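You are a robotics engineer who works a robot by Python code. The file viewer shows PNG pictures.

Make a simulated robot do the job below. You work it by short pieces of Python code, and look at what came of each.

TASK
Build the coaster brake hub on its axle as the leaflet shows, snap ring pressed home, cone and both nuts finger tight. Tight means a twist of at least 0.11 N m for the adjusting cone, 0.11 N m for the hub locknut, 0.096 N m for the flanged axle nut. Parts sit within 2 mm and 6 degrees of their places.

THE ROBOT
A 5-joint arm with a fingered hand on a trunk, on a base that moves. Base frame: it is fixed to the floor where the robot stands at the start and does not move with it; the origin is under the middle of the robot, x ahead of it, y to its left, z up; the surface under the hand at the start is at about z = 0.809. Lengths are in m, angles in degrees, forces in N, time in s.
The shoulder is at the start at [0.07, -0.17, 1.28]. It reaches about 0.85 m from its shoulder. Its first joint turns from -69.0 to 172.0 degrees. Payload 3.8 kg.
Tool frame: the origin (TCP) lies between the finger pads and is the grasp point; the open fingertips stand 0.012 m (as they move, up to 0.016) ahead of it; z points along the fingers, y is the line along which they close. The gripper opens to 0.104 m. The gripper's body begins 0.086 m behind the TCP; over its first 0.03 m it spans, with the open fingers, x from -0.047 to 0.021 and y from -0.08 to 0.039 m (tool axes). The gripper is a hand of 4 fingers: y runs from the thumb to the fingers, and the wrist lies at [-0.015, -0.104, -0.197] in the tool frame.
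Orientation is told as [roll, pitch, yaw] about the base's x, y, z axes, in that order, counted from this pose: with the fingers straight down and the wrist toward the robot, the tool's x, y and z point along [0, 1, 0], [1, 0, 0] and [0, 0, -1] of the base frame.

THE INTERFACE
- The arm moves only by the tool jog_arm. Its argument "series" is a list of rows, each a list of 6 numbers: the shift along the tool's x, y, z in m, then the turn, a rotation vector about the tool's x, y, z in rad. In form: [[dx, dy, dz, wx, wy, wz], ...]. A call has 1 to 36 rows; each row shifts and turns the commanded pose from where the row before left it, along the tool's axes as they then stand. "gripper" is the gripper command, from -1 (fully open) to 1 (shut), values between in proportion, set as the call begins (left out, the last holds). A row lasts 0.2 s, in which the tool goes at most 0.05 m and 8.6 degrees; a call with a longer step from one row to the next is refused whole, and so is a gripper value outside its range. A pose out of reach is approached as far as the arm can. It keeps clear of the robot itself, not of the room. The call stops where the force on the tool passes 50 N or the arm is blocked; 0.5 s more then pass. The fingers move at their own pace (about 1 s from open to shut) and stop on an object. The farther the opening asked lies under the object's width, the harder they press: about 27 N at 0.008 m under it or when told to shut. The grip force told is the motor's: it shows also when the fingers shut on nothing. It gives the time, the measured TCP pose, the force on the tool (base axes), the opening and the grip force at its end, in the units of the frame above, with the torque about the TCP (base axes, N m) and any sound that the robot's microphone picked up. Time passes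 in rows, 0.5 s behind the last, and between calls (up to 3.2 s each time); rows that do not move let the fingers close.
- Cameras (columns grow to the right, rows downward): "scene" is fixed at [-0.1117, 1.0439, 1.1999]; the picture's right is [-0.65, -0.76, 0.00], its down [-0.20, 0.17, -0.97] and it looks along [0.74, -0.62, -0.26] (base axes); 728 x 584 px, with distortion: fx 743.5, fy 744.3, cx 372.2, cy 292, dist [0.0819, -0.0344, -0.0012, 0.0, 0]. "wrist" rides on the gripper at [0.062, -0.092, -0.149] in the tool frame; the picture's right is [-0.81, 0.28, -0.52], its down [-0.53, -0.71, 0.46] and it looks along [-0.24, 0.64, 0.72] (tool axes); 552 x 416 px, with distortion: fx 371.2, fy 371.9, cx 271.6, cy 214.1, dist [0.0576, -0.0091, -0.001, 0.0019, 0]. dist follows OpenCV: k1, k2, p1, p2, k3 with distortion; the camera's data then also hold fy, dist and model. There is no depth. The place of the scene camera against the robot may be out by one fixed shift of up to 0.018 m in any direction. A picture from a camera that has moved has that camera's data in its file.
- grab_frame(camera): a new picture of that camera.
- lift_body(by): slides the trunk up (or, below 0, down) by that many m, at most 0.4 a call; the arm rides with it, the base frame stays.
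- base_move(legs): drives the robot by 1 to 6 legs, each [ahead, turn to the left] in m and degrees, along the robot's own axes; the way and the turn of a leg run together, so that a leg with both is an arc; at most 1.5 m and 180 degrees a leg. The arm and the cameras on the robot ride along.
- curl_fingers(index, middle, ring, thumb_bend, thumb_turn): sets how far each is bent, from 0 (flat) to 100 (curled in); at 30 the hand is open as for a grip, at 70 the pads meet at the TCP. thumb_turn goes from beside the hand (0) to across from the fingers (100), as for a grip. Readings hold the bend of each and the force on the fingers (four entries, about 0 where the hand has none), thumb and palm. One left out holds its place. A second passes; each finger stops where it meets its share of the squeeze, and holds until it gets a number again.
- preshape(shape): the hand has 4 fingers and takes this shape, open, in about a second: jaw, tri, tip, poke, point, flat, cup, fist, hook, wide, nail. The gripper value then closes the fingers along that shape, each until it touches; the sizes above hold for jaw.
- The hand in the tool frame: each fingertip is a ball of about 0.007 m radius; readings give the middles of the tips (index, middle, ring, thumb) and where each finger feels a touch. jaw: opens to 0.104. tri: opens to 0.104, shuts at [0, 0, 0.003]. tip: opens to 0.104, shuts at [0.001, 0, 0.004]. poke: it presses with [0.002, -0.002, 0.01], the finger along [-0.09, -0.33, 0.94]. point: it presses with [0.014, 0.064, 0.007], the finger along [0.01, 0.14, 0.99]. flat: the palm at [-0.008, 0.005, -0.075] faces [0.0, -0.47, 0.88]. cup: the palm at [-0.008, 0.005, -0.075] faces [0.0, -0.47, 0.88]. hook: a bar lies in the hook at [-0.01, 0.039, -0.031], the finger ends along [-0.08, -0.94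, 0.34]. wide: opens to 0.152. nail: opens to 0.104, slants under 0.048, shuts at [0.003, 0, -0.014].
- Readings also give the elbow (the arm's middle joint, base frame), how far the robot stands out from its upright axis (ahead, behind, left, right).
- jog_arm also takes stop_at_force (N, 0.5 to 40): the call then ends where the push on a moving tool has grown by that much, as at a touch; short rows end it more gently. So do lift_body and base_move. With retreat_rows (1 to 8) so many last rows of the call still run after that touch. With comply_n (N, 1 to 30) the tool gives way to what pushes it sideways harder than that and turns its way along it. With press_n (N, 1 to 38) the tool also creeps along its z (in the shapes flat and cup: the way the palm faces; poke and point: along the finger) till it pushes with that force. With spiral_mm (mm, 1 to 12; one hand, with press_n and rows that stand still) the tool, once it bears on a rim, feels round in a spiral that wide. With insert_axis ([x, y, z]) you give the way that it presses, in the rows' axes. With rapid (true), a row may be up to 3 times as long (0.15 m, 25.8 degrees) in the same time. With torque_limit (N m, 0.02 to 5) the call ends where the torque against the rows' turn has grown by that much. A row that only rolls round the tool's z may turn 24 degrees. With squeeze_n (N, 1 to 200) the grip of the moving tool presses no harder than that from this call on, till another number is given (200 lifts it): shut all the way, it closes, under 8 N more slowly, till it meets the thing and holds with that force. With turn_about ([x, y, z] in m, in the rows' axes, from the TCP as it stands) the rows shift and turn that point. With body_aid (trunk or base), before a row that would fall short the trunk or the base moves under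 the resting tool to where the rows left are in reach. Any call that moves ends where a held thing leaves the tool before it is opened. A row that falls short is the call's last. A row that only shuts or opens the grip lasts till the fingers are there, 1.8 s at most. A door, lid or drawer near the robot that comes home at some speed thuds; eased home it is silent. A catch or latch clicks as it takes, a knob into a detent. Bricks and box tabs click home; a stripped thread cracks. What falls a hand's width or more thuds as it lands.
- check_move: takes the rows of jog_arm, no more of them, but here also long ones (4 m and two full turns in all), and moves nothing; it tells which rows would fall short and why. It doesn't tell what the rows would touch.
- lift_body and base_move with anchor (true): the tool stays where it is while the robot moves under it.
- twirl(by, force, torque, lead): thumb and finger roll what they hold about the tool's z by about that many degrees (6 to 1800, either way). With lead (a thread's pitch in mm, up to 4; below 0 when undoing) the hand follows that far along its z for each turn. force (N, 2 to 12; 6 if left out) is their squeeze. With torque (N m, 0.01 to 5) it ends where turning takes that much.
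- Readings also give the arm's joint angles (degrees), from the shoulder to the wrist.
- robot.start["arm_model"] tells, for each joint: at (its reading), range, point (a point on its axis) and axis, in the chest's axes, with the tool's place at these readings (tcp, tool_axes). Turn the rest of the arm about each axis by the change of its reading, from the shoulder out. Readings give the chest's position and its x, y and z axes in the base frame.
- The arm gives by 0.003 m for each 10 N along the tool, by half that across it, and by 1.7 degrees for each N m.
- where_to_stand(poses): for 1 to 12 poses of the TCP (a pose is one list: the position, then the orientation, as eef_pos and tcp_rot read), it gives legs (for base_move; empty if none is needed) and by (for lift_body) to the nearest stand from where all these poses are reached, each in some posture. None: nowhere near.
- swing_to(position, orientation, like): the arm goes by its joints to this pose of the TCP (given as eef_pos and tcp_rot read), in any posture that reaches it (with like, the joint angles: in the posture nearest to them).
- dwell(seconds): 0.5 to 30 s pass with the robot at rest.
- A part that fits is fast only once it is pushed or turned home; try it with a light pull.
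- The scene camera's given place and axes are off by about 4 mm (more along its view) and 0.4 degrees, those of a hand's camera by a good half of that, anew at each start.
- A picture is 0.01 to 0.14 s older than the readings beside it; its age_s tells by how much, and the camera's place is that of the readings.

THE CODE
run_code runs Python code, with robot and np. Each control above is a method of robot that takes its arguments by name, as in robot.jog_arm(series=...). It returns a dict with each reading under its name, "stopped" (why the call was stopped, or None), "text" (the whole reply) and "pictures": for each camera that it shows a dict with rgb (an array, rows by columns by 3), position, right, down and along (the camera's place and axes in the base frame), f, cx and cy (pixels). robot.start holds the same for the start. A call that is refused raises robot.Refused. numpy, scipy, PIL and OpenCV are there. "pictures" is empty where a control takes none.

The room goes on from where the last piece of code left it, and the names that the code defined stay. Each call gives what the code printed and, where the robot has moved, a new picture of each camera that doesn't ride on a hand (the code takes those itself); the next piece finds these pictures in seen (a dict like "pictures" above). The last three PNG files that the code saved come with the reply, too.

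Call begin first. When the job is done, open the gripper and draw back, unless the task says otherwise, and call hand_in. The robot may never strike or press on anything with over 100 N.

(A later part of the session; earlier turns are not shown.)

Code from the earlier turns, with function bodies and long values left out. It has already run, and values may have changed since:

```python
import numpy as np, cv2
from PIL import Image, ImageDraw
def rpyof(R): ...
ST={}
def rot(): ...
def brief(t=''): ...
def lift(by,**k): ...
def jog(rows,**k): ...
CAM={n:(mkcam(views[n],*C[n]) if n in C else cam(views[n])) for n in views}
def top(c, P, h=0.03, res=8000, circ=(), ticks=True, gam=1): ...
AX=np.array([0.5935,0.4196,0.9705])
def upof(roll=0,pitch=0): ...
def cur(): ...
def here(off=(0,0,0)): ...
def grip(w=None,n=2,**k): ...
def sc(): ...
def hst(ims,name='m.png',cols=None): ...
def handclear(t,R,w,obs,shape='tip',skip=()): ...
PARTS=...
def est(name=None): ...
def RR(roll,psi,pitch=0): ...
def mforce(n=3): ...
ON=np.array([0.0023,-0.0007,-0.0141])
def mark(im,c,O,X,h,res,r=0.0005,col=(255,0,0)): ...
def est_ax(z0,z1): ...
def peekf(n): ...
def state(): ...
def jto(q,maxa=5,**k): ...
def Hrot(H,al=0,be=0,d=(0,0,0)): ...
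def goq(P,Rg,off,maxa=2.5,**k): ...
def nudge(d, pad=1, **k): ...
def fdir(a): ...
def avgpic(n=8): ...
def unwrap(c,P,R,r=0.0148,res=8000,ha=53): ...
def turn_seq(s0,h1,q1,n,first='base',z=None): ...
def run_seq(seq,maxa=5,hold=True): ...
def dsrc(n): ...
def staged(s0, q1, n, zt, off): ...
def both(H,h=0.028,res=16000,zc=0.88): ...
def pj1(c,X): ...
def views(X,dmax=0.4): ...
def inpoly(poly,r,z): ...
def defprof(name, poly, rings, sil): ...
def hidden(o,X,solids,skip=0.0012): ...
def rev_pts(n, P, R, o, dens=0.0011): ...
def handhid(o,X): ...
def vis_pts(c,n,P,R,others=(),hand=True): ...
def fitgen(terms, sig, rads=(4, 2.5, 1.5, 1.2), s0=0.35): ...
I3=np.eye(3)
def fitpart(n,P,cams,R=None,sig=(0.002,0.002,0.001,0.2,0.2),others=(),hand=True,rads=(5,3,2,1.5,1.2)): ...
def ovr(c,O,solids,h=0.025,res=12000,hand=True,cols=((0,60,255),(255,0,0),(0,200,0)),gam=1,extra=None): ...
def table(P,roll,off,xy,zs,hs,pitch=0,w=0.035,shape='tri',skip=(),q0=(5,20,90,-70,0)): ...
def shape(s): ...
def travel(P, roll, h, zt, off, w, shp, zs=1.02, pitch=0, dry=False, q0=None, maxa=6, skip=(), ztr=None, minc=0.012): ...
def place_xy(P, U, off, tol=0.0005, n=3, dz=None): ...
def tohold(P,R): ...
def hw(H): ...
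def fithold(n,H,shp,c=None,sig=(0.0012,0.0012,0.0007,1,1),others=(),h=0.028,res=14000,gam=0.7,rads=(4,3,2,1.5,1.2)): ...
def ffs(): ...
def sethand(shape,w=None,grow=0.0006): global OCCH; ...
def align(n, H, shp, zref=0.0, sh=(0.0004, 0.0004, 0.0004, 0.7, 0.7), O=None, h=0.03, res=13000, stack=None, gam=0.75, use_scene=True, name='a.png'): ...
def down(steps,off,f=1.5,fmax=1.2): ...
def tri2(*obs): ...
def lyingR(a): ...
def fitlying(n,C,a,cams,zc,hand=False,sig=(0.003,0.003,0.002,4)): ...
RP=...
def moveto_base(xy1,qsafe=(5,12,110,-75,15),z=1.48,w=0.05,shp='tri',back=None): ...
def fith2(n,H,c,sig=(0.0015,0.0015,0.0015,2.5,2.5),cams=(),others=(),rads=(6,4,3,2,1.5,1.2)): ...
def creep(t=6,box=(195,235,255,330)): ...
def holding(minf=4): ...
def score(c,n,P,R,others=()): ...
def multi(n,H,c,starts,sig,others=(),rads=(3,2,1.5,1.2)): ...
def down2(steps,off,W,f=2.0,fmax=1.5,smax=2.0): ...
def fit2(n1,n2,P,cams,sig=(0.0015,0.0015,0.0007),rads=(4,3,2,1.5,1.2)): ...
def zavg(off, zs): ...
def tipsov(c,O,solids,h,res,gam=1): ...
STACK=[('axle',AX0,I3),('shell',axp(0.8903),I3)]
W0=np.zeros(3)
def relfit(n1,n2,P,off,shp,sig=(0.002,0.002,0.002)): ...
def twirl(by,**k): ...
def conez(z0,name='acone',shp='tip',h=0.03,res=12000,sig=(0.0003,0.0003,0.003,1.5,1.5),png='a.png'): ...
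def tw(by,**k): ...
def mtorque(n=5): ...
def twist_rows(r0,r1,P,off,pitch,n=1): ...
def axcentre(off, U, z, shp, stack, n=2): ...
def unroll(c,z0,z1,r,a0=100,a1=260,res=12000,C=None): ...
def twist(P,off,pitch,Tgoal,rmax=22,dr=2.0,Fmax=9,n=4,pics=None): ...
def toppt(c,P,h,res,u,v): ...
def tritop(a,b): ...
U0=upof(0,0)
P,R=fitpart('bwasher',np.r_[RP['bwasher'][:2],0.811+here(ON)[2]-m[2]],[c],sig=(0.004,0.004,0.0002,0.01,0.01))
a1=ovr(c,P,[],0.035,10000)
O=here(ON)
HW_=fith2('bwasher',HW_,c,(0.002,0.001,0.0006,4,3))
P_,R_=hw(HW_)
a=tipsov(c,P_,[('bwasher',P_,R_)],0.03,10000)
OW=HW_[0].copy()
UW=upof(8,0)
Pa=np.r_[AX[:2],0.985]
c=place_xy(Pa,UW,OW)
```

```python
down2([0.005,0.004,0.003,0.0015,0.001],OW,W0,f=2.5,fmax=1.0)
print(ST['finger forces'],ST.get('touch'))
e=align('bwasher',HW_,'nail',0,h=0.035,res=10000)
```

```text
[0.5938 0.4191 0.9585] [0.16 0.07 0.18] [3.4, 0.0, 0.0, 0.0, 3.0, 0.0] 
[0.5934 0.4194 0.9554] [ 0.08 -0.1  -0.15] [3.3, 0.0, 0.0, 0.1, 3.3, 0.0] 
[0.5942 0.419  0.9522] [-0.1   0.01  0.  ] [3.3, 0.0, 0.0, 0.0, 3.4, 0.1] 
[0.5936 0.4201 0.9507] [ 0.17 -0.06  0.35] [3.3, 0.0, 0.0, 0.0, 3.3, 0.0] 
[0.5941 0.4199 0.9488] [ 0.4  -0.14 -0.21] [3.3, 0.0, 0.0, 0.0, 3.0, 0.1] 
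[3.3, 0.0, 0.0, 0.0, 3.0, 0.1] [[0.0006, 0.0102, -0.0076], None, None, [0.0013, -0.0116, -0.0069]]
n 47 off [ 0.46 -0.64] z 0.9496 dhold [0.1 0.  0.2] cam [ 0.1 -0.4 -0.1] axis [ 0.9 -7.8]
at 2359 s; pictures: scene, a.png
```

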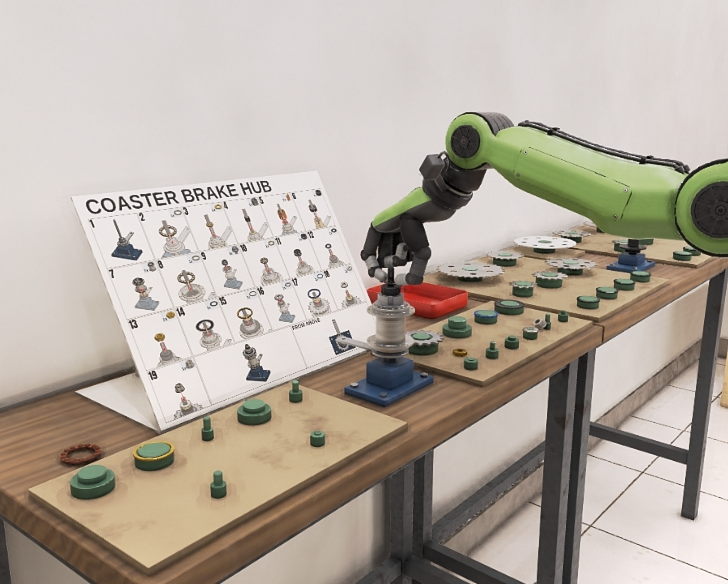

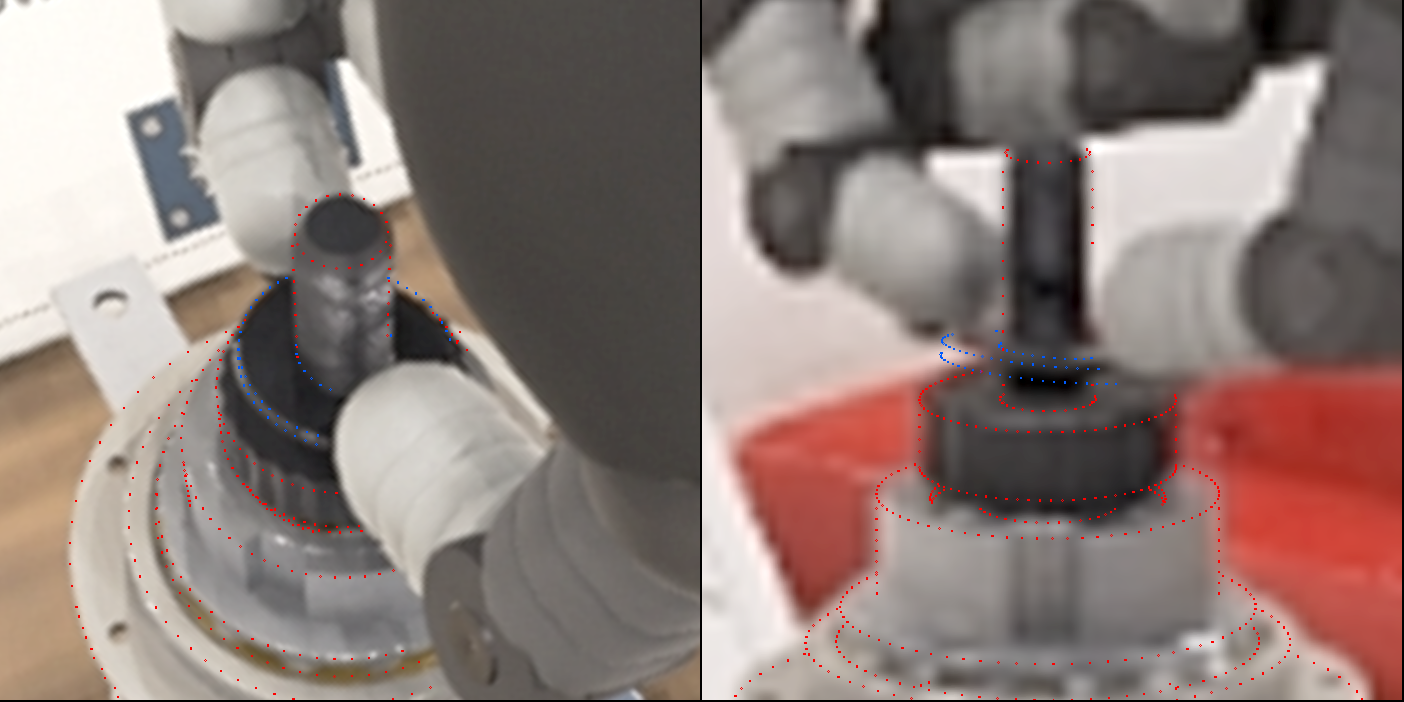

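```python
grip(0.03,n=4); print(ST['finger forces'],mforce())
lift(0.035,stop_at_force=3)
P,R=conez(0.946,name='bwasher',shp='nail',sig=(0.0006,0.0006,0.002,3,3))
lift(0.012)
```

```text
[0.0, 0.1, 0.0, 0.0, 0.0, 0.0] [-0.21 -0.08 -0.24]
bwasher [0.5934 0.4215 0.9459] d [-0.1  1.9 -0.1] sd [0.49 0.12 1.06] tilt [ 0.1 -5.2]
at 2364 s; pictures: scene, a.png
```

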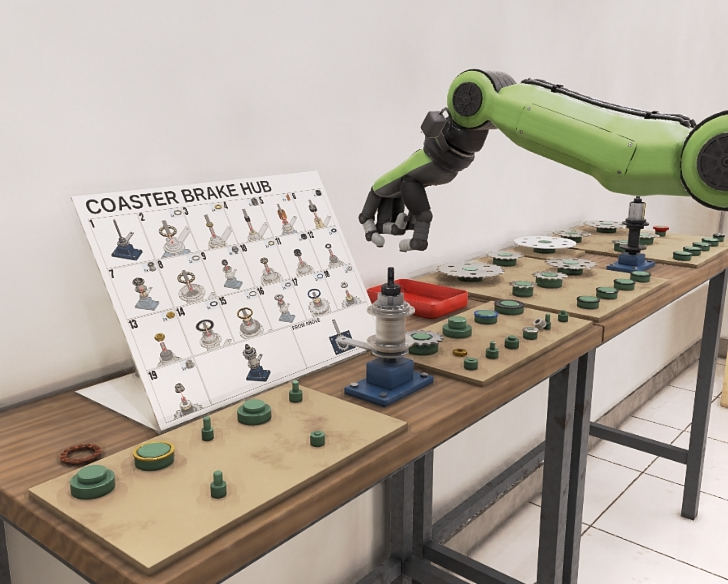

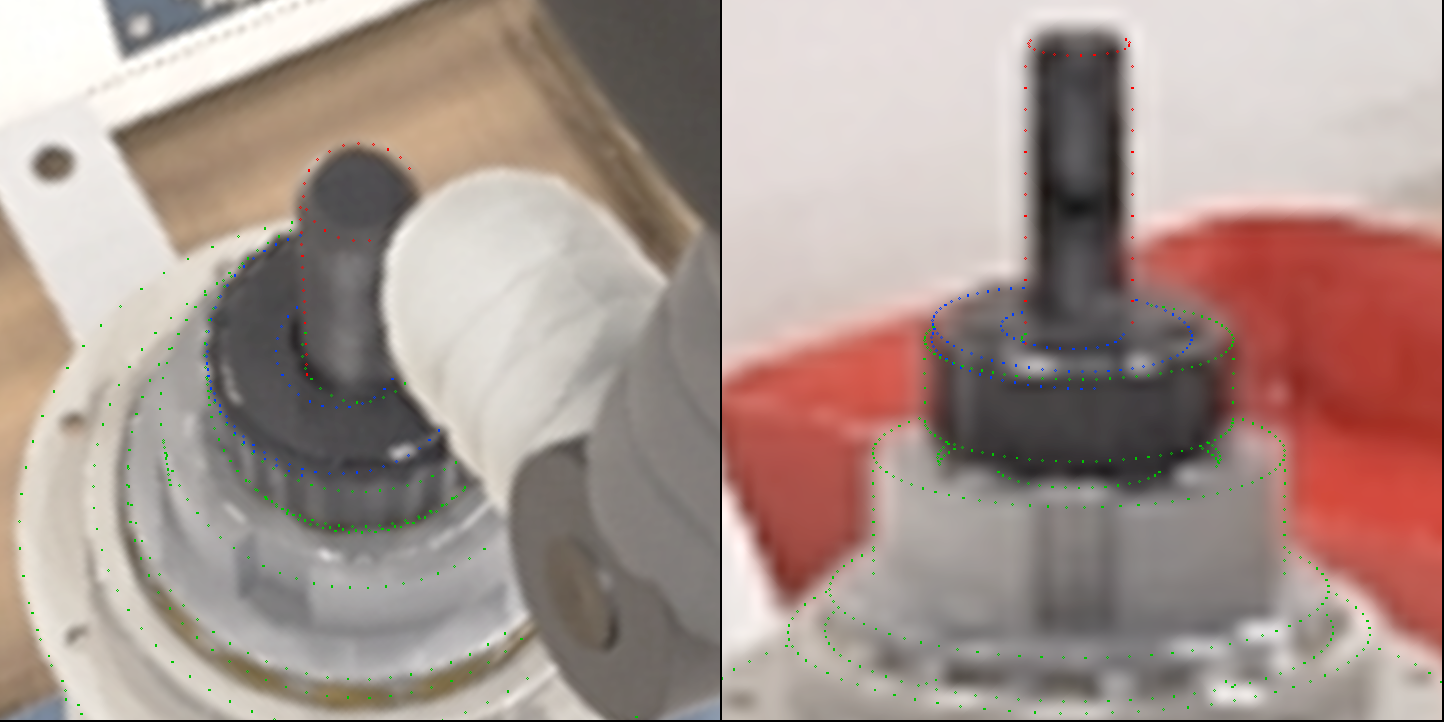

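```python
STACK.append(('bwasher',np.r_[AX[:2],0.9462],I3))
PARTS['acone']=(0.5713,0.2365,0.0036,0.834); PARTS['acone_b']=(0.5713,0.2365,0.009,0.823)
PARTS['scage']=(0.5837,0.1771,0.011,0.826)
PARTS['lpeg']=(0.56,0.2941,0.004,0.827); PARTS['lpeg_b']=(0.56,0.2941,0.0095,0.823)
Pn=np.r_[RP['locknut'][:2],0.8162]
for psi in range(-90,31,10):
    R=RR(0,psi,0); print(psi,handclear(Pn-R@ON,R,0.027,PARTS,'nail',('locknut',)))
hst([top(CAM[k],RP['locknut'],0.02,12000) for k in ('r5','c1','t2','ac1')],'a.png',cols=4)
table(Pn,0,ON,(0.0045,0.4241),[1.15,1.2,1.26,1.32],[15,25,32,38],0,0.027,'nail',skip=('locknut',))
```

```text
-90 [(-1.8, 'ring2', 'acone'), (-1.0, 'ring1', 'acone'), (2.3, 'ring2', 'acone_b')]
-80 [(3.2, 'ring1', 'acone'), (4.8, 'ring1', 'acone_b'), (5.1, 'ring2', 'acone')]
-70 [(6.3, 'ring1', 'acone'), (6.7, 'ring1', 'acone_b'), (8.8, 'ring0', 'acone_b')]
-60 [(7.8, 'ring1', 'acone'), (7.9, 'ring1', 'acone_b'), (8.0, 'ring0', 'acone')]
-50 [(3.7, 'thumb1', 'lpeg_b'), (5.7, 'thumb0', 'lpeg_b'), (8.7, 'ring0', 'acone_b')]
-40 [(-1.4, 'thumb1', 'lpeg_b'), (0.6, 'thumb0', 'lpeg_b'), (3.9, 'thumb1', 'lpeg')]
-30 [(-3.1, 'thumb1', 'lpeg_b'), (-1.1, 'thumb0', 'lpeg_b'), (2.1, 'thumb1', 'lpeg')]
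-20 [(-0.8, 'index1', 'sprocket'), (-0.7, 'thumb1', 'lpeg_b'), (1.3, 'thumb0', 'lpeg_b')]
-10 [(-8.0, 'index1', 'sprocket'), (-4.4, 'index0', 'sprocket'), (2.1, 'index2', 'sprocket')]
0 [(-8.0, 'index1', 'sprocket'), (-7.2, 'index0', 'sprocket'), (2.1, 'index2', 'sprocket')]
10 [(-8.0, 'index1', 'sprocket'), (-7.2, 'index0', 'sprocket'), (-3.0, 'middle2', 'sprocket')]
20 [(-8.0, 'index1', 'sprocket'), (-7.2, 'index0', 'sprocket'), (-5.9, 'middle2', 'sprocket')]
30 [(-9.9, 'thumb1', 'acone_b'), (-8.0, 'index1', 'sprocket'), (-7.9, 'thumb0', 'acone_b')]
z 1.15 h 15 psi -19 [19.0, 20.0, 108.0, -95.0, 33.0] m 20 (0.042, 'cam-hub') [(-1.5, 'index1', 'sprocket'), (-0.3, 'thumb1', 'lpeg_b')]
z 1.15 h 25 psi -39 [13.0, 33.0, 110.0, -106.0, 61.0] m 9 (0.018, 'cam-hub') [(-1.8, 'thumb1', 'lpeg_b'), (0.2, 'thumb0', 'lpeg_b')]
z 1.20 h 15 psi -17 [15.0, 19.0, 102.0, -86.0, 32.0] m 29 (0.046, 'cam-hub') [(-3.3, 'index1', 'sprocket'), (0.0, 'index0', 'sprocket')]
z 1.20 h 25 psi -33 [8.0, 32.0, 106.0, -94.0, 59.0] m 21 (0.023, 'cam-hub') [(-3.0, 'thumb1', 'lpeg_b'), (-1.0, 'thumb0', 'lpeg_b')]
z 1.20 h 32 psi -57 [7.0, 37.0, 103.0, -108.0, 85.0] m 7 (0.014, 'cam-hub') [(8.0, 'ring0', 'acone'), (8.0, 'ring1', 'acone')]
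z 1.26 h 15 psi -14 [12.0, 18.0, 94.0, -73.0, 30.0] m 41 (0.051, 'cam-hub') [(-5.5, 'index1', 'sprocket'), (-2.1, 'index0', 'sprocket')]
z 1.26 h 25 psi -26 [4.0, 30.0, 99.0, -80.0, 55.0] m 35 (0.032, 'cam-hub') [(-2.6, 'thumb1', 'lpeg_b'), (-0.6, 'thumb0', 'lpeg_b')]
z 1.26 h 32 psi -43 [0.0, 36.0, 99.0, -90.0, 78.0] m 25 (0.014, 'cam-hub') [(-0.1, 'thumb1', 'lpeg_b'), (1.9, 'thumb0', 'lpeg_b')]
z 1.32 h 15 psi -11 [10.0, 16.0, 84.0, -61.0, 27.0] m 39 (0.052, 'wrist-table') [(-7.8, 'index1', 'sprocket'), (-4.0, 'index0', 'sprocket')]
z 1.32 h 25 psi -19 [2.0, 27.0, 89.0, -65.0, 49.0] m 50 (0.042, 'cam-hub') [(-1.5, 'index1', 'sprocket'), (-0.3, 'thumb1', 'lpeg_b')]
z 1.32 h 32 psi -29 [-4.0, 34.0, 91.0, -71.0, 68.0] m 44 (0.028, 'cam-hub') [(-3.1, 'thumb1', 'lpeg_b'), (-1.1, 'thumb0', 'lpeg_b')]
z 1.32 h 38 psi -51 [-4.0, 37.0, 89.0, -85.0, 92.0] m 30 (0.012, 'cam-hub') [(4.1, 'thumb1', 'lpeg_b'), (6.1, 'thumb0', 'lpeg_b')]
at 2364 s; pictures: a.png
```

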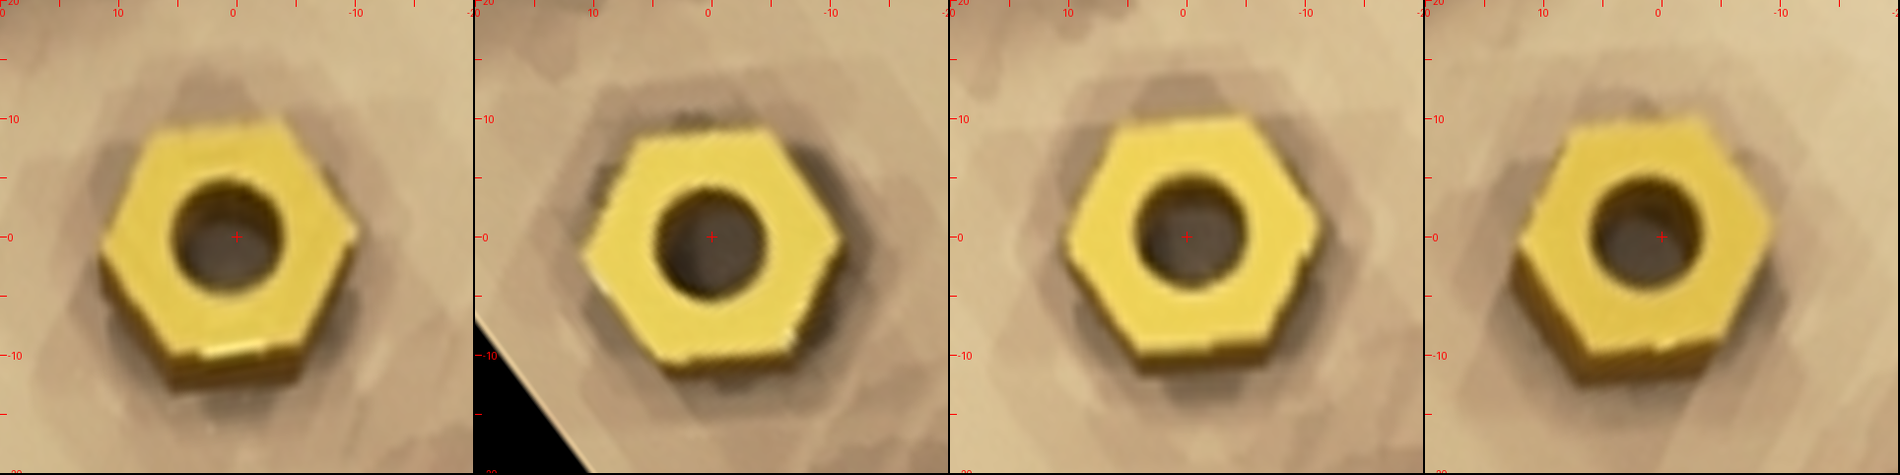

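```python
dsrc('clear'); dsrc('mark')
t,Rt=cur(); camp=t+Rt@np.array([0.062,-0.092,-0.149])
s_=sc()
im=Image.fromarray(ovr(s_,camp,[],0.07,6000,gam=0.5))
def boxpts(c,cen,hs):
    A=np.array([c['right'],c['down'],c['along']]); return np.array([cen+np.array([a*hs[0],b*hs[1],d*hs[2]])@A for a in(-1,1) for b in (-1,1) for d in (-1,1)])
c=est()
mark(im,s_,camp,np.array([camp]),0.07,6000,0.001,(255,0,0))
mark(im,s_,camp,boxpts(c,camp-0.013*np.array(c['along']),(0.014,0.014,0.012)),0.07,6000,0.0006,(0,255,255))
im.save('a.png')
```

```text
clear : ch ? ; chest () fk_all q () =>pts; A c <code> R W p <code> =>Tl; W pts 1 [] () W pts 2 [] () 0.055 W pts 2 [] () W pts 3 [] () 0.055 W pts 3 [] () Tl (-0.015, -0.05, -0.128) () 0.038 Tl (0.062, -0.092, -0.149) () Tl (0.03, -0.08, -0.155) () 0.022 ('upper', 'fore', 'wrist', 'cam') =>caps; =>out; caps items () =>n; =>('a', 'b'); =>r; segd ('a', 'b') np r_ AX None 2 0.85 [] AX () r - 0.005 - ('out', 'n') -axle + OBST items () =>k; =>('u', 'v'); =>rr; segd ('a', 'b') np array u () np array v () () r - rr - ('out', 'n') - + k + ; ('a', 'b') a - np linspace 0 1 8 () None None None [] * + =>('P', 'P'); None None 0 [] 0.9854 * P None None 1 [] 0.1702 * + =>aa; np min np hypot np maximum 0.54 aa - 0 () np maximum P None None 2 [] 0.84 - 0 () () () r - ('out', 'n') -table + np min P LP - n_ @ () r - ('out', 'n') -leaf + ; min ('out', 'out') get ('key',) () =>k; float round ('out', 'k') [] 3 () () k ret
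mark : np array c position [] () =>('o', 'O'); o - =>('f', 'f'); np linalg norm f () /= =>f; np cross f EZ () =>('eu', 'eu'); np linalg norm eu () /= =>eu; np cross ('eu', 'f') () =>ev; ImageDraw Draw im () =>d; np atleast_2d X () =>p_; ('O', 'o') - f @ ('p_', 'o') - f @ / =>('k', 'o'); ('p_', 'o') - k * + O - =>('y', 'h'); ('y', 'eu') @ + res * ('h', 'y') ev @ - res * =>v; =>u; ('r', 'k') * res * =>rr; d ellipse u rr - v rr - u rr + v rr + col ('outline',) () ; ; im ret
at 2364 s; pictures: a.png
```

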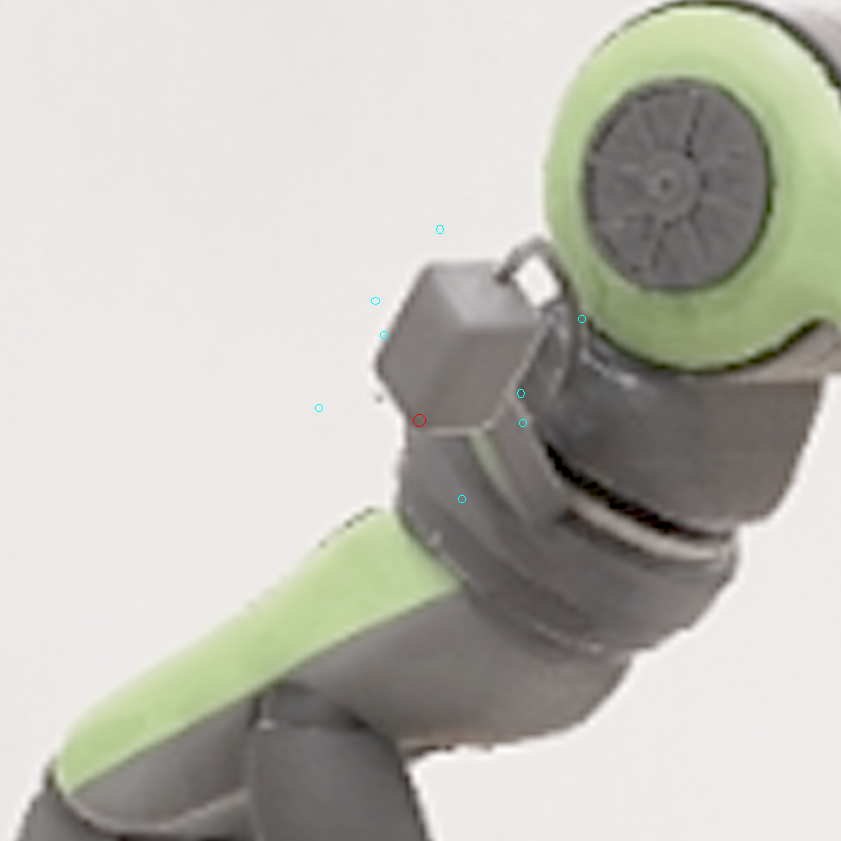

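```python
table(Pn,0,ON,(0.0045,0.4241),[1.24,1.27,1.30],[33,35,37],0,0.028,'nail',skip=('locknut',))
grip(0.028,n=3)
travel(np.r_[Pn[:2],0.90],0,35.5,1.27+0.084,ON,0.028,'nail',zs=1.0,pitch=0,dry=True);
```

```text
z 1.24 h 33 psi -53 [3.0, 37.0, 100.0, -99.0, 85.0] m 16 (0.012, 'cam-hub') [(5.0, 'thumb1', 'lpeg_b'), (7.0, 'thumb0', 'lpeg_b')]
z 1.24 h 35 psi -66 [5.0, 37.0, 96.0, -107.0, 96.0] m 8 (0.021, 'cam-hub') [(7.0, 'ring1', 'acone'), (7.2, 'ring1', 'acone_b')]
z 1.27 h 33 psi -44 [-1.0, 36.0, 98.0, -89.0, 80.0] m 26 (0.014, 'cam-hub') [(0.2, 'thumb1', 'lpeg_b'), (2.2, 'thumb0', 'lpeg_b')]
z 1.27 h 35 psi -54 [0.0, 37.0, 96.0, -95.0, 89.0] m 20 (0.013, 'cam-hub') [(6.1, 'thumb1', 'lpeg_b'), (8.1, 'thumb0', 'lpeg_b')]
z 1.27 h 37 psi -78 [7.0, 36.0, 88.0, -108.0, 106.0] m 7 (0.008, 'fore-axle') [(4.1, 'ring1', 'acone'), (5.3, 'ring1', 'acone_b')]
z 1.30 h 33 psi -36 [-3.0, 36.0, 94.0, -79.0, 75.0] m 36 (0.02, 'cam-hub') [(-3.0, 'thumb1', 'lpeg_b'), (-1.0, 'thumb0', 'lpeg_b')]
z 1.30 h 35 psi -43 [-3.0, 37.0, 93.0, -84.0, 83.0] m 31 (0.014, 'cam-hub') [(-0.4, 'thumb1', 'lpeg_b'), (1.6, 'thumb0', 'lpeg_b')]
z 1.30 h 37 psi -54 [-2.0, 37.0, 91.0, -91.0, 92.0] m 24 (0.013, 'cam-hub') [(6.3, 'thumb1', 'lpeg_b'), (8.2, 'ring0', 'acone')]
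travel (0.0296, (29.6, 'index0', 'axle'), (0.117, 'wrist-axle'), [0.591, 0.405, 0.989]) 0.951 psi -57.7 q [1.0, 37.0, 95.0, -98.0, 92.0] end (0.054, (67.0, 'index0', 'sprocket'), (0.054, 'cam-axle'))
at 2365 s; pictures: scene
```

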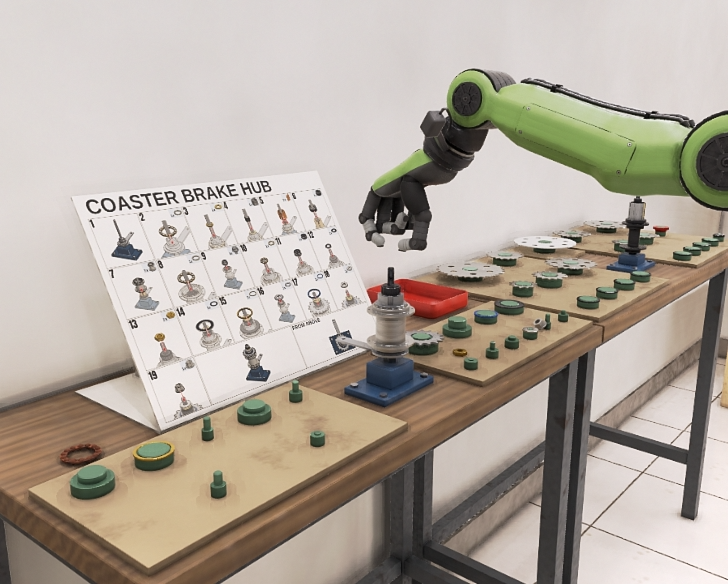

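```python
travel(np.r_[Pn[:2],0.90],0,34.5,1.27+0.084,ON,0.028,'nail',zs=1.0,pitch=0)
c=est(); print(here(ON),rpyof(rot()),c['n'])
h0,xy,z0,q=state()
table(Pn,0,ON,xy,[1.24,1.25,1.26,1.27,1.28,1.29],[h0],0,0.028,'nail',skip=('locknut',))
hst([tipsov(c,RP['locknut'],[],0.09,4000)],'a.png')
```

```text
travel (0.0298, (29.8, 'index0', 'axle'), (0.117, 'wrist-axle'), [0.59, 0.403, 0.988]) 0.953 psi -51.3 q [-0.0, 37.0, 96.0, -94.0, 87.0] end (0.053, (66.2, 'index0', 'sprocket'), (0.053, 'cam-axle'))
 t 2376.9 p [0.61, 0.2662, 0.8859] rpy [0.1, 0.0, -50.9] F [0.6, 1.5, 0.9] T [0.02, 0.02, -0.04] op 0.0282 g 0.2 q [0.0, 36.8, 96.0, -93.3, 86.7] base [0.0059, 0.4265, 34.7] cz 1.3559
[0.6116 0.2679 0.9   ] [  0.1   0.  -50.9] 0
z 1.24 h 34 psi -65 [5.0, 37.0, 97.0, -106.0, 95.0] m 9 (0.019, 'cam-hub') [(7.2, 'ring1', 'acone'), (7.4, 'ring1', 'acone_b')]
z 1.25 h 34 psi -61 [3.0, 37.0, 97.0, -103.0, 93.0] m 12 (0.016, 'cam-hub') [(7.7, 'ring1', 'acone'), (7.8, 'ring1', 'acone_b')]
z 1.26 h 34 psi -57 [2.0, 37.0, 96.0, -99.0, 91.0] m 16 (0.014, 'cam-hub') [(8.0, 'ring0', 'acone'), (8.0, 'ring1', 'acone')]
z 1.27 h 34 psi -53 [0.0, 37.0, 96.0, -95.0, 88.0] m 20 (0.013, 'cam-hub') [(5.4, 'thumb1', 'lpeg_b'), (7.4, 'thumb0', 'lpeg_b')]
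z 1.28 h 34 psi -50 [-1.0, 37.0, 95.0, -91.0, 86.0] m 24 (0.012, 'cam-hub') [(3.1, 'thumb1', 'lpeg_b'), (5.1, 'thumb0', 'lpeg_b')]
z 1.29 h 34 psi -46 [-2.0, 37.0, 95.0, -87.0, 84.0] m 28 (0.013, 'cam-hub') [(1.1, 'thumb1', 'lpeg_b'), (3.1, 'thumb0', 'lpeg_b')]
at 2377 s; pictures: scene, a.png
```

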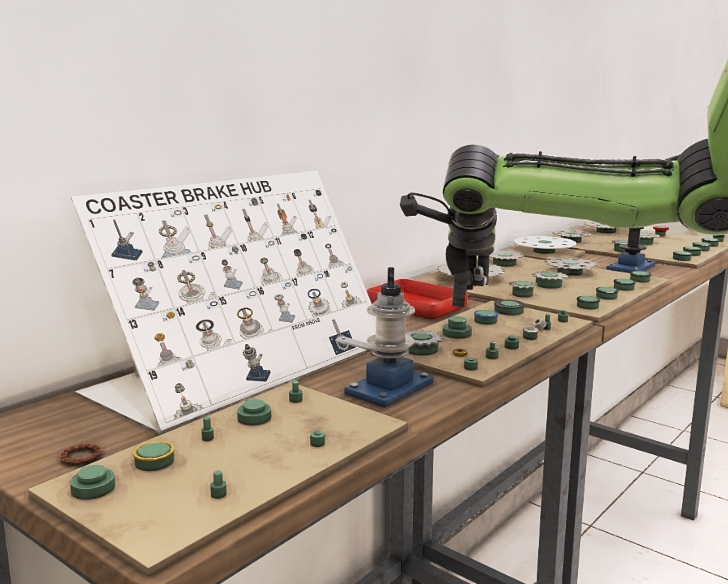

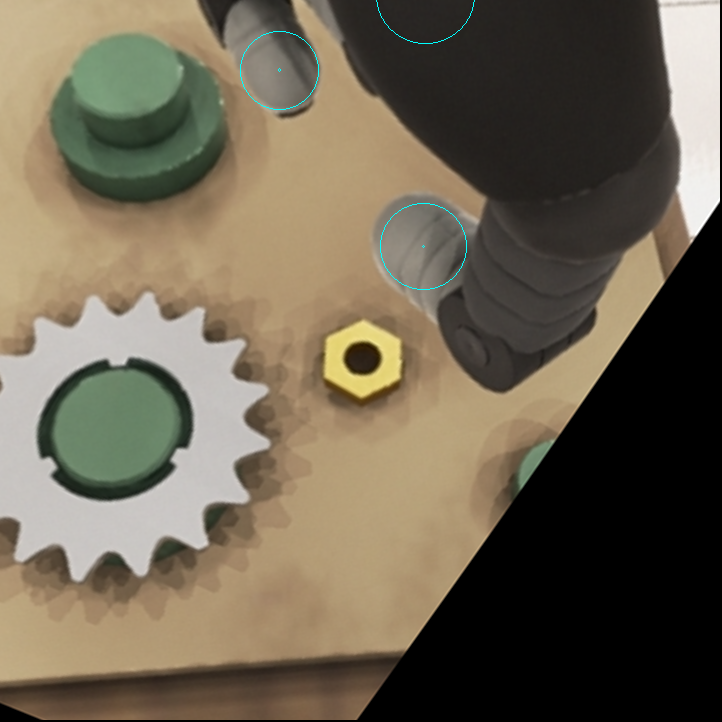

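```python
CAM['n1']=c
defprof('locknut',[[4.8,-5.5],[9.5,-5.5],[9.5,0],[4.8,0]],[[4.8,0]],[])
sethand('nail')
P,R=fitpart('locknut',RP['locknut'],[c],sig=(0.004,0.004,0.0002,0.01,0.01))
P,R=fitpart('locknut',RP['locknut'],[c,CAM['r5'],CAM['c1'],CAM['t2'],CAM['ac1']],sig=(0.004,0.004,0.002,0.01,0.01))
c=place_xy(np.r_[P[:2],0.90],U0,ON); print(here(ON),rpyof(rot()))
m=zavg(ON,[0.02,0.015,0.01,0.008,0.006])
c=est(); sethand('nail'); CAM['n2']=c
P,R=fitpart('locknut',np.r_[P[:2],0.8152+here(ON)[2]-m[2]],[c],sig=(0.004,0.004,0.0002,0.01,0.01))
print(cur()[1].T@(P-here(ON))*1e3, (P-here(ON))*1e3,rpyof(rot()))
s_=sc(); t,Rt=cur(); camp=t+Rt@np.array([0.0656,-0.1016,-0.160]); print(camp)
hst([tipsov(c,P,[('locknut',P,R)],0.065,6000),ovr(s_,(camp+np.r_[AX[:2],0.95])/2,[],0.065,6000)],'a.png')
```

```text
locknut [0.6097 0.2639 0.8152] d [-0.4 -0.7 -0. ] sd [0.11 0.15 0.2 ] tilt [0. 0.]
locknut [0.6096 0.2646 0.8163] d [-0.6 -0.   1.1] sd [0.1  0.09 0.19] tilt [0. 0.]
[0.6091 0.2648 0.9004] [ -0.1   0.1 -52.6]
avg [0.6094 0.2648 0.8412] [0.4 0.6 0.4]
locknut [0.6104 0.2637 0.8156] d [ 0.8 -0.9  0. ] sd [0.11 0.17 0.2 ] tilt [-0. -0.]
[ 0.7416  0.6912 26.0112] [  0.982   -0.1709 -26.0119] [ -0.2  -0.1 -52.8]
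[0.5988 0.3829 0.9872]
at 2385 s; pictures: scene, a.png
```

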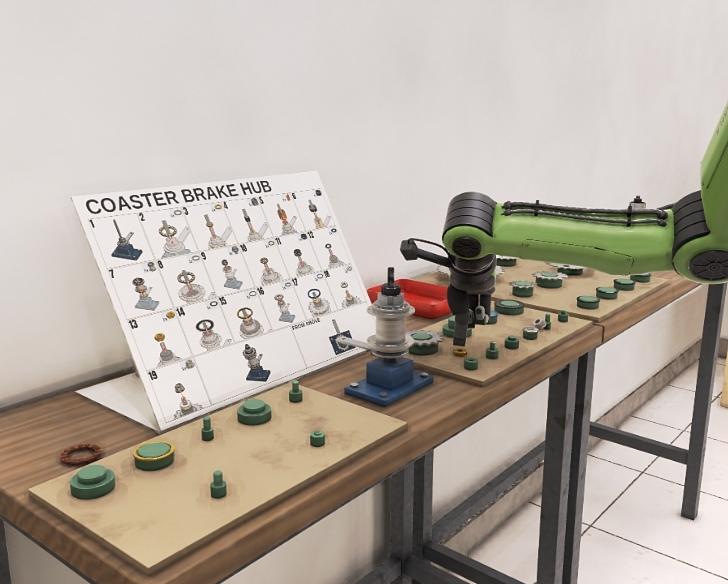

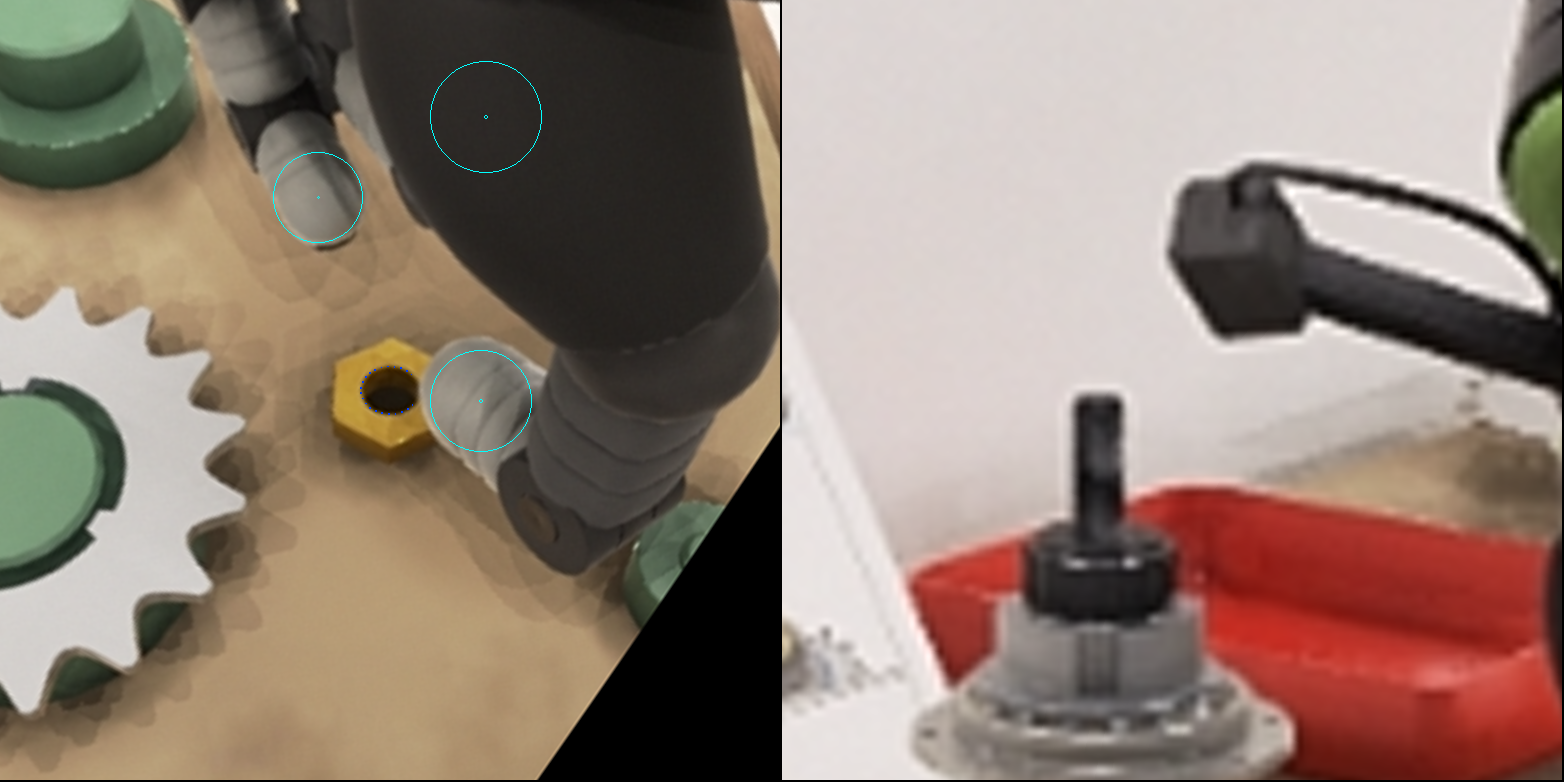

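```python
nudge(cur()[1]@np.array([0.0008,0.0002,0]))
m=zavg(ON,[0.008,0.007,0.005])
c=est(); sethand('nail'); CAM['n3']=c
P,R=fitpart('locknut',np.r_[P[:2],0.816+here(ON)[2]-m[2]],[c],sig=(0.004,0.004,0.0002,0.01,0.01))
print(cur()[1].T@(P-here(ON))*1e3, (P-here(ON))*1e3,rpyof(rot()),mforce(),ST['finger forces'])
down([0.002,0.001,0.001,0.001,0.001],ON,f=2,fmax=0.8); print(ST.get('touch'))
c=est(); s_=sc()
hst([tipsov(c,P,[('locknut',P,R)],0.04,9000),ovr(s_,P,[],0.04,9000)],'a.png')
```

```text
avg [0.6097 0.2645 0.8214] [0.6 0.5 0.5]
locknut [0.6111 0.2644 0.8155] d [0.7 0.7 0. ] sd [0.08 0.18 0.2 ] tilt [-0. -0.]
[ 0.8518 -0.0701  5.3445] [ 0.6137  0.5697 -5.3472] [ -0.2   0.1 -52.5] [0.05 0.15 0.03] [0.0, 0.1, 0.0, 0.0, 0.1, 0.1]
[0.6088 0.264  0.8184] [-0.17  0.04  0.1 ] [0.0, 0.1, 0.0, 0.0, 0.1, 0.1] 
[0.609  0.2644 0.8189] [-0.13  0.09  0.16] [0.1, 0.0, 0.0, 0.1, 0.1, 0.1] 
STOPPED: the force on the tool changed by as much as was asked; the commanded pose is now the measured one
[0.6088 0.2645 0.8171] [ 0.13 -0.29  0.56] [0.5, 0.1, 0.0, 0.0, 0.0, 0.0] the force on the tool changed by as much as was asked; the commanded pose is now the measured one
[[0.0063, 0.0174, -0.0061], None, None, None]
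at 2394 s; pictures: scene, a.png
```

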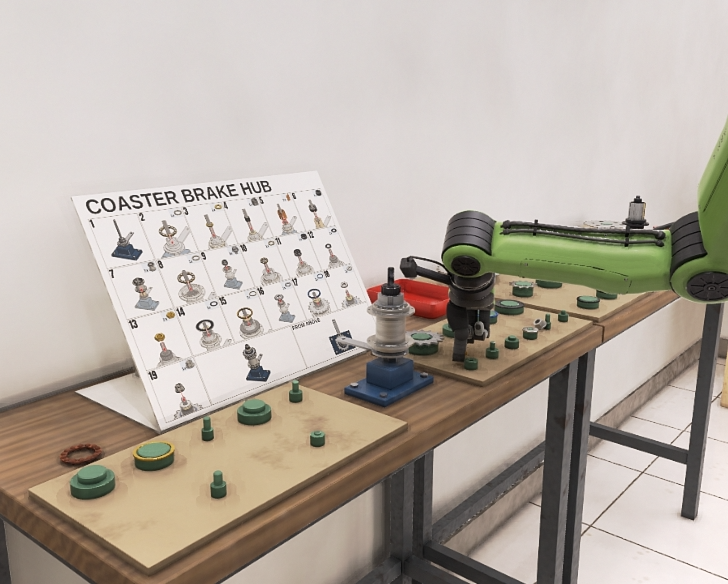

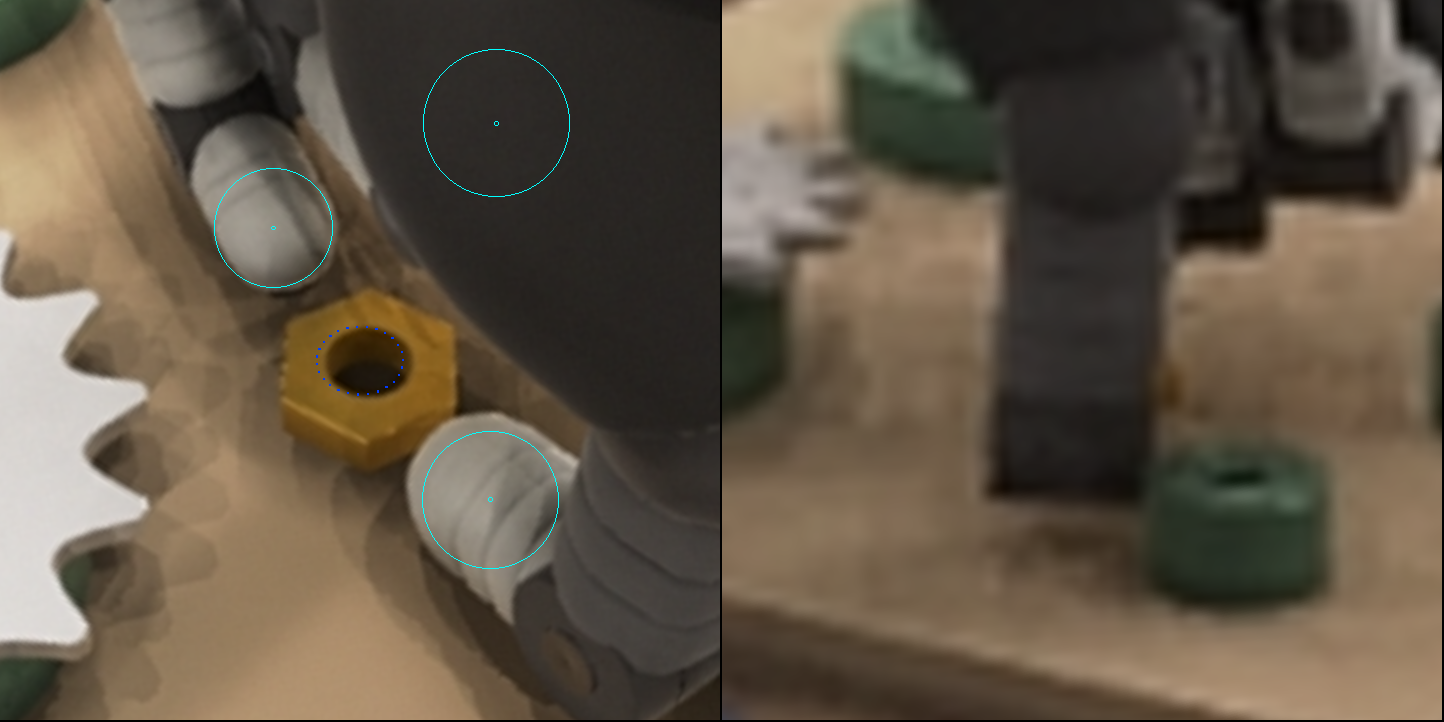

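```python
lift(-0.0005); print(mforce(),ST['finger forces'])
grip(None,n=8,squeeze_n=5); brief(); print(ST['finger forces'],ST.get('touch'),ST['fingertips'],mforce())
c=est(); a1=ovr(c,P,[],0.035,10000)
lift(0.004); print(ST['finger forces'],ST['opening']); lift(0.005); brief(); print(ST['finger forces'],ST.get('touch'),ST['fingertips'])
c=est(); s_=sc(); O=here(ON)
hst([a1,ovr(c,O-[0,0,0.002],[],0.035,10000)],'a.png')
```

```text
[-0.11 -0.14  1.3 ] [0.9, 0.0, 0.0, 0.0, 0.1, 0.0]
 t 2397.7 p [0.608, 0.2629, 0.8029] rpy [-0.1, 0.0, -52.7] F [-0.6, 0.3, 2.1] T [0.02, 0.01, 0.01] op 0.0142 g 5.3 q [-0.1, 37.0, 96.1, -94.7, 88.0] base [0.0059, 0.4265, 34.7] cz 1.2714
[5.4, 0.0, 0.0, 0.0, 5.6, 0.0] [[0.0007, 0.0091, -0.0092], None, None, [0.0013, -0.0099, -0.0099]] [[0.0027, 0.014, -0.0134], [-0.009, -0.0028, -0.0569], [-0.0252, -0.0052, -0.0645], [0.0029, -0.0158, -0.0157]] [ 0.15 -0.06  2.38]
[4.3, 0.0, 0.0, 0.1, 4.5, 0.0] 0.0138
 t 2399.9 p [0.608, 0.2636, 0.8116] rpy [-0.2, 0.0, -52.7] F [-1.1, 0.5, -1.1] T [-0.01, 0.0, -0.01] op 0.0138 g 5.1 q [-0.2, 37.0, 96.1, -94.6, 88.0] base [0.0059, 0.4265, 34.7] cz 1.2794
[4.5, 0.0, 0.0, 0.0, 4.5, 0.0] [[0.0007, 0.0094, -0.0103], None, None, [-0.0003, -0.0103, -0.0089]] [[0.0027, 0.014, -0.0134], [-0.009, -0.0028, -0.0569], [-0.0252, -0.0052, -0.0645], [0.0025, -0.0162, -0.0153]]
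at 2400 s; pictures: scene, a.png
```

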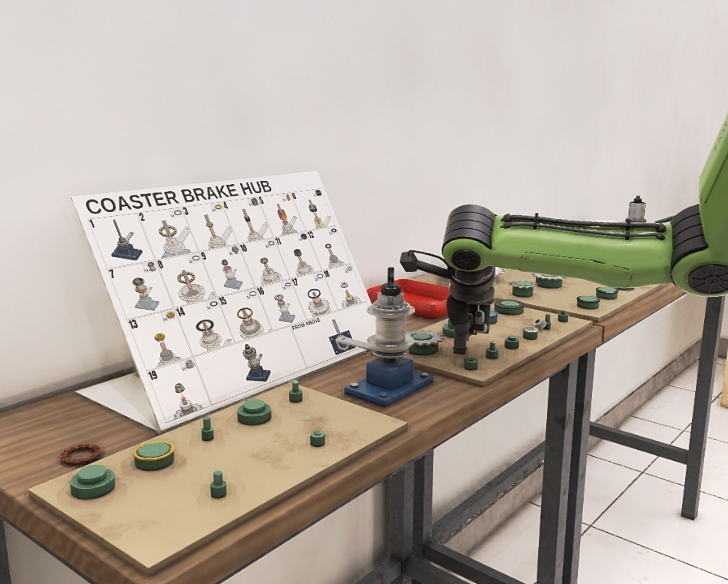

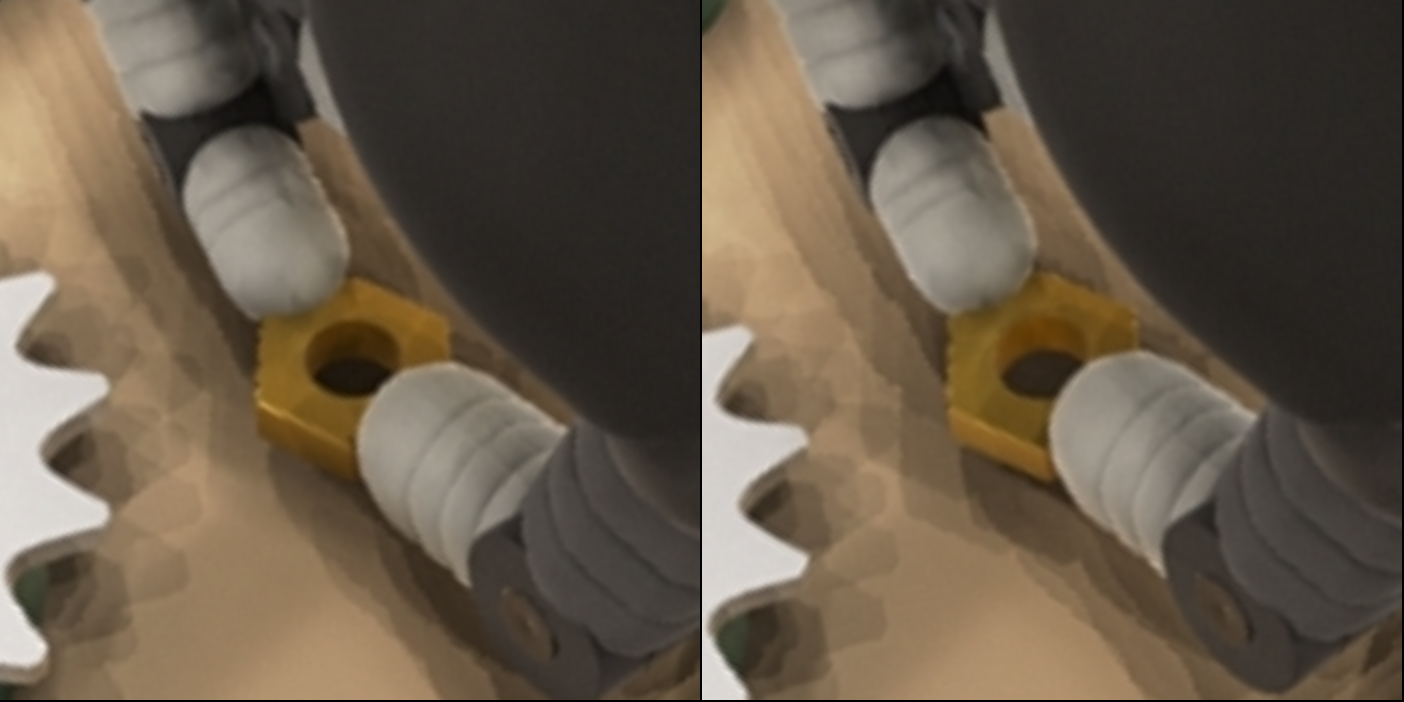

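```python
lift(0.05); print(ST['finger forces'],ST['opening'])
dsrc('fitgen'); dsrc('vis_pts')
import types
for n in ['edgepts','edge_meas','meas','ringpts','partpts','occl','inside']:
    if n in globals(): dsrc(n)
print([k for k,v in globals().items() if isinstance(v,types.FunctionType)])
```

```text
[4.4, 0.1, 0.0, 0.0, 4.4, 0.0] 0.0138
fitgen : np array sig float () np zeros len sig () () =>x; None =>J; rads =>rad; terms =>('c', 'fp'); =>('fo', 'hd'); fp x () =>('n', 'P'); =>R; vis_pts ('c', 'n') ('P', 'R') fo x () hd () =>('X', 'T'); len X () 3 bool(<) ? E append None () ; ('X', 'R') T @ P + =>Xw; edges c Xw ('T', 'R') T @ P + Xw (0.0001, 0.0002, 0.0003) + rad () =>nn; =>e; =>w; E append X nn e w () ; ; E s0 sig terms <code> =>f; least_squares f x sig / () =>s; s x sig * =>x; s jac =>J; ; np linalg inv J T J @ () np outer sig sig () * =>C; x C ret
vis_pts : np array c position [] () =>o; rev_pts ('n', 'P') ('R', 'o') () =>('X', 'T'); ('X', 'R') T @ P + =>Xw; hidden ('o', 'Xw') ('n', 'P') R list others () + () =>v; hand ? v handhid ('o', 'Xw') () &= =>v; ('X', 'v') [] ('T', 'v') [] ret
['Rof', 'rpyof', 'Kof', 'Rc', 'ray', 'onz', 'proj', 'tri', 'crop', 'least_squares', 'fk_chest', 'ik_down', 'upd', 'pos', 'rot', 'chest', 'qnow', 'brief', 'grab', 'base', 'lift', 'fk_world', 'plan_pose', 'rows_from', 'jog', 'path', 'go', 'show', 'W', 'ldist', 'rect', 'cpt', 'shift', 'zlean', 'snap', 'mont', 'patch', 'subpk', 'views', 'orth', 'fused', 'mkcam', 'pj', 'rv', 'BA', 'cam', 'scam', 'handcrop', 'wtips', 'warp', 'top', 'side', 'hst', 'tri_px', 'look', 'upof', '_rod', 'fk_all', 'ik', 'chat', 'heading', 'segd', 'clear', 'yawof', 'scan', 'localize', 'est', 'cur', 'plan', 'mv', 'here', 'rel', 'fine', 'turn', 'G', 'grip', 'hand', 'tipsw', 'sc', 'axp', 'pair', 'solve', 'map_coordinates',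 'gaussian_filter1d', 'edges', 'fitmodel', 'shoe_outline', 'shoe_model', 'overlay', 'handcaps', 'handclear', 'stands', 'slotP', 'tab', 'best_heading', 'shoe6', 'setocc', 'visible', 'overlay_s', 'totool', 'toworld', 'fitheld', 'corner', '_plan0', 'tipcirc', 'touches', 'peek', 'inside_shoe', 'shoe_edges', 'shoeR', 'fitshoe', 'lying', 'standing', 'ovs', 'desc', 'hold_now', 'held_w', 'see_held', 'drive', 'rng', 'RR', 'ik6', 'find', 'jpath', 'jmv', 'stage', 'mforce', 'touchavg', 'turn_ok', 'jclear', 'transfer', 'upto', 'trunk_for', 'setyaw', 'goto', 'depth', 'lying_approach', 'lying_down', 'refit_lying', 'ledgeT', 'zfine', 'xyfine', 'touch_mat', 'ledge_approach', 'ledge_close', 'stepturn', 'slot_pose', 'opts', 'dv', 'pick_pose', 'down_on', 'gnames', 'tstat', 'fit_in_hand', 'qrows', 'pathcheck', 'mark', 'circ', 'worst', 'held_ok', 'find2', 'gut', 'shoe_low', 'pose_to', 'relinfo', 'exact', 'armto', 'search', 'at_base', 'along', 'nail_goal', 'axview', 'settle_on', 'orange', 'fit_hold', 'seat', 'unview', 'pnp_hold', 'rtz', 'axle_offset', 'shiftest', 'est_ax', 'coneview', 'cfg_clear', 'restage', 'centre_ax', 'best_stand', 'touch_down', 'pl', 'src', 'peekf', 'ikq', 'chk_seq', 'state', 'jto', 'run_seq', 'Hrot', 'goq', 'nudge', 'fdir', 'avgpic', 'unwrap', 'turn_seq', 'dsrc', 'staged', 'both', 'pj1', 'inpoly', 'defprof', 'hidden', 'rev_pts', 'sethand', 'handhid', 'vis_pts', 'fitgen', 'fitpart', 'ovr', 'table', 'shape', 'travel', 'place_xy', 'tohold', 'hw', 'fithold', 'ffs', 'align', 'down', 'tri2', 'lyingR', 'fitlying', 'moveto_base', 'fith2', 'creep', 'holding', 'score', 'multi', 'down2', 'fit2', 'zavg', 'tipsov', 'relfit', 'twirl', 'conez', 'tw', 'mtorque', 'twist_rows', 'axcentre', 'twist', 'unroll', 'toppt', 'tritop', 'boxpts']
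at 2401 s; pictures: scene
```

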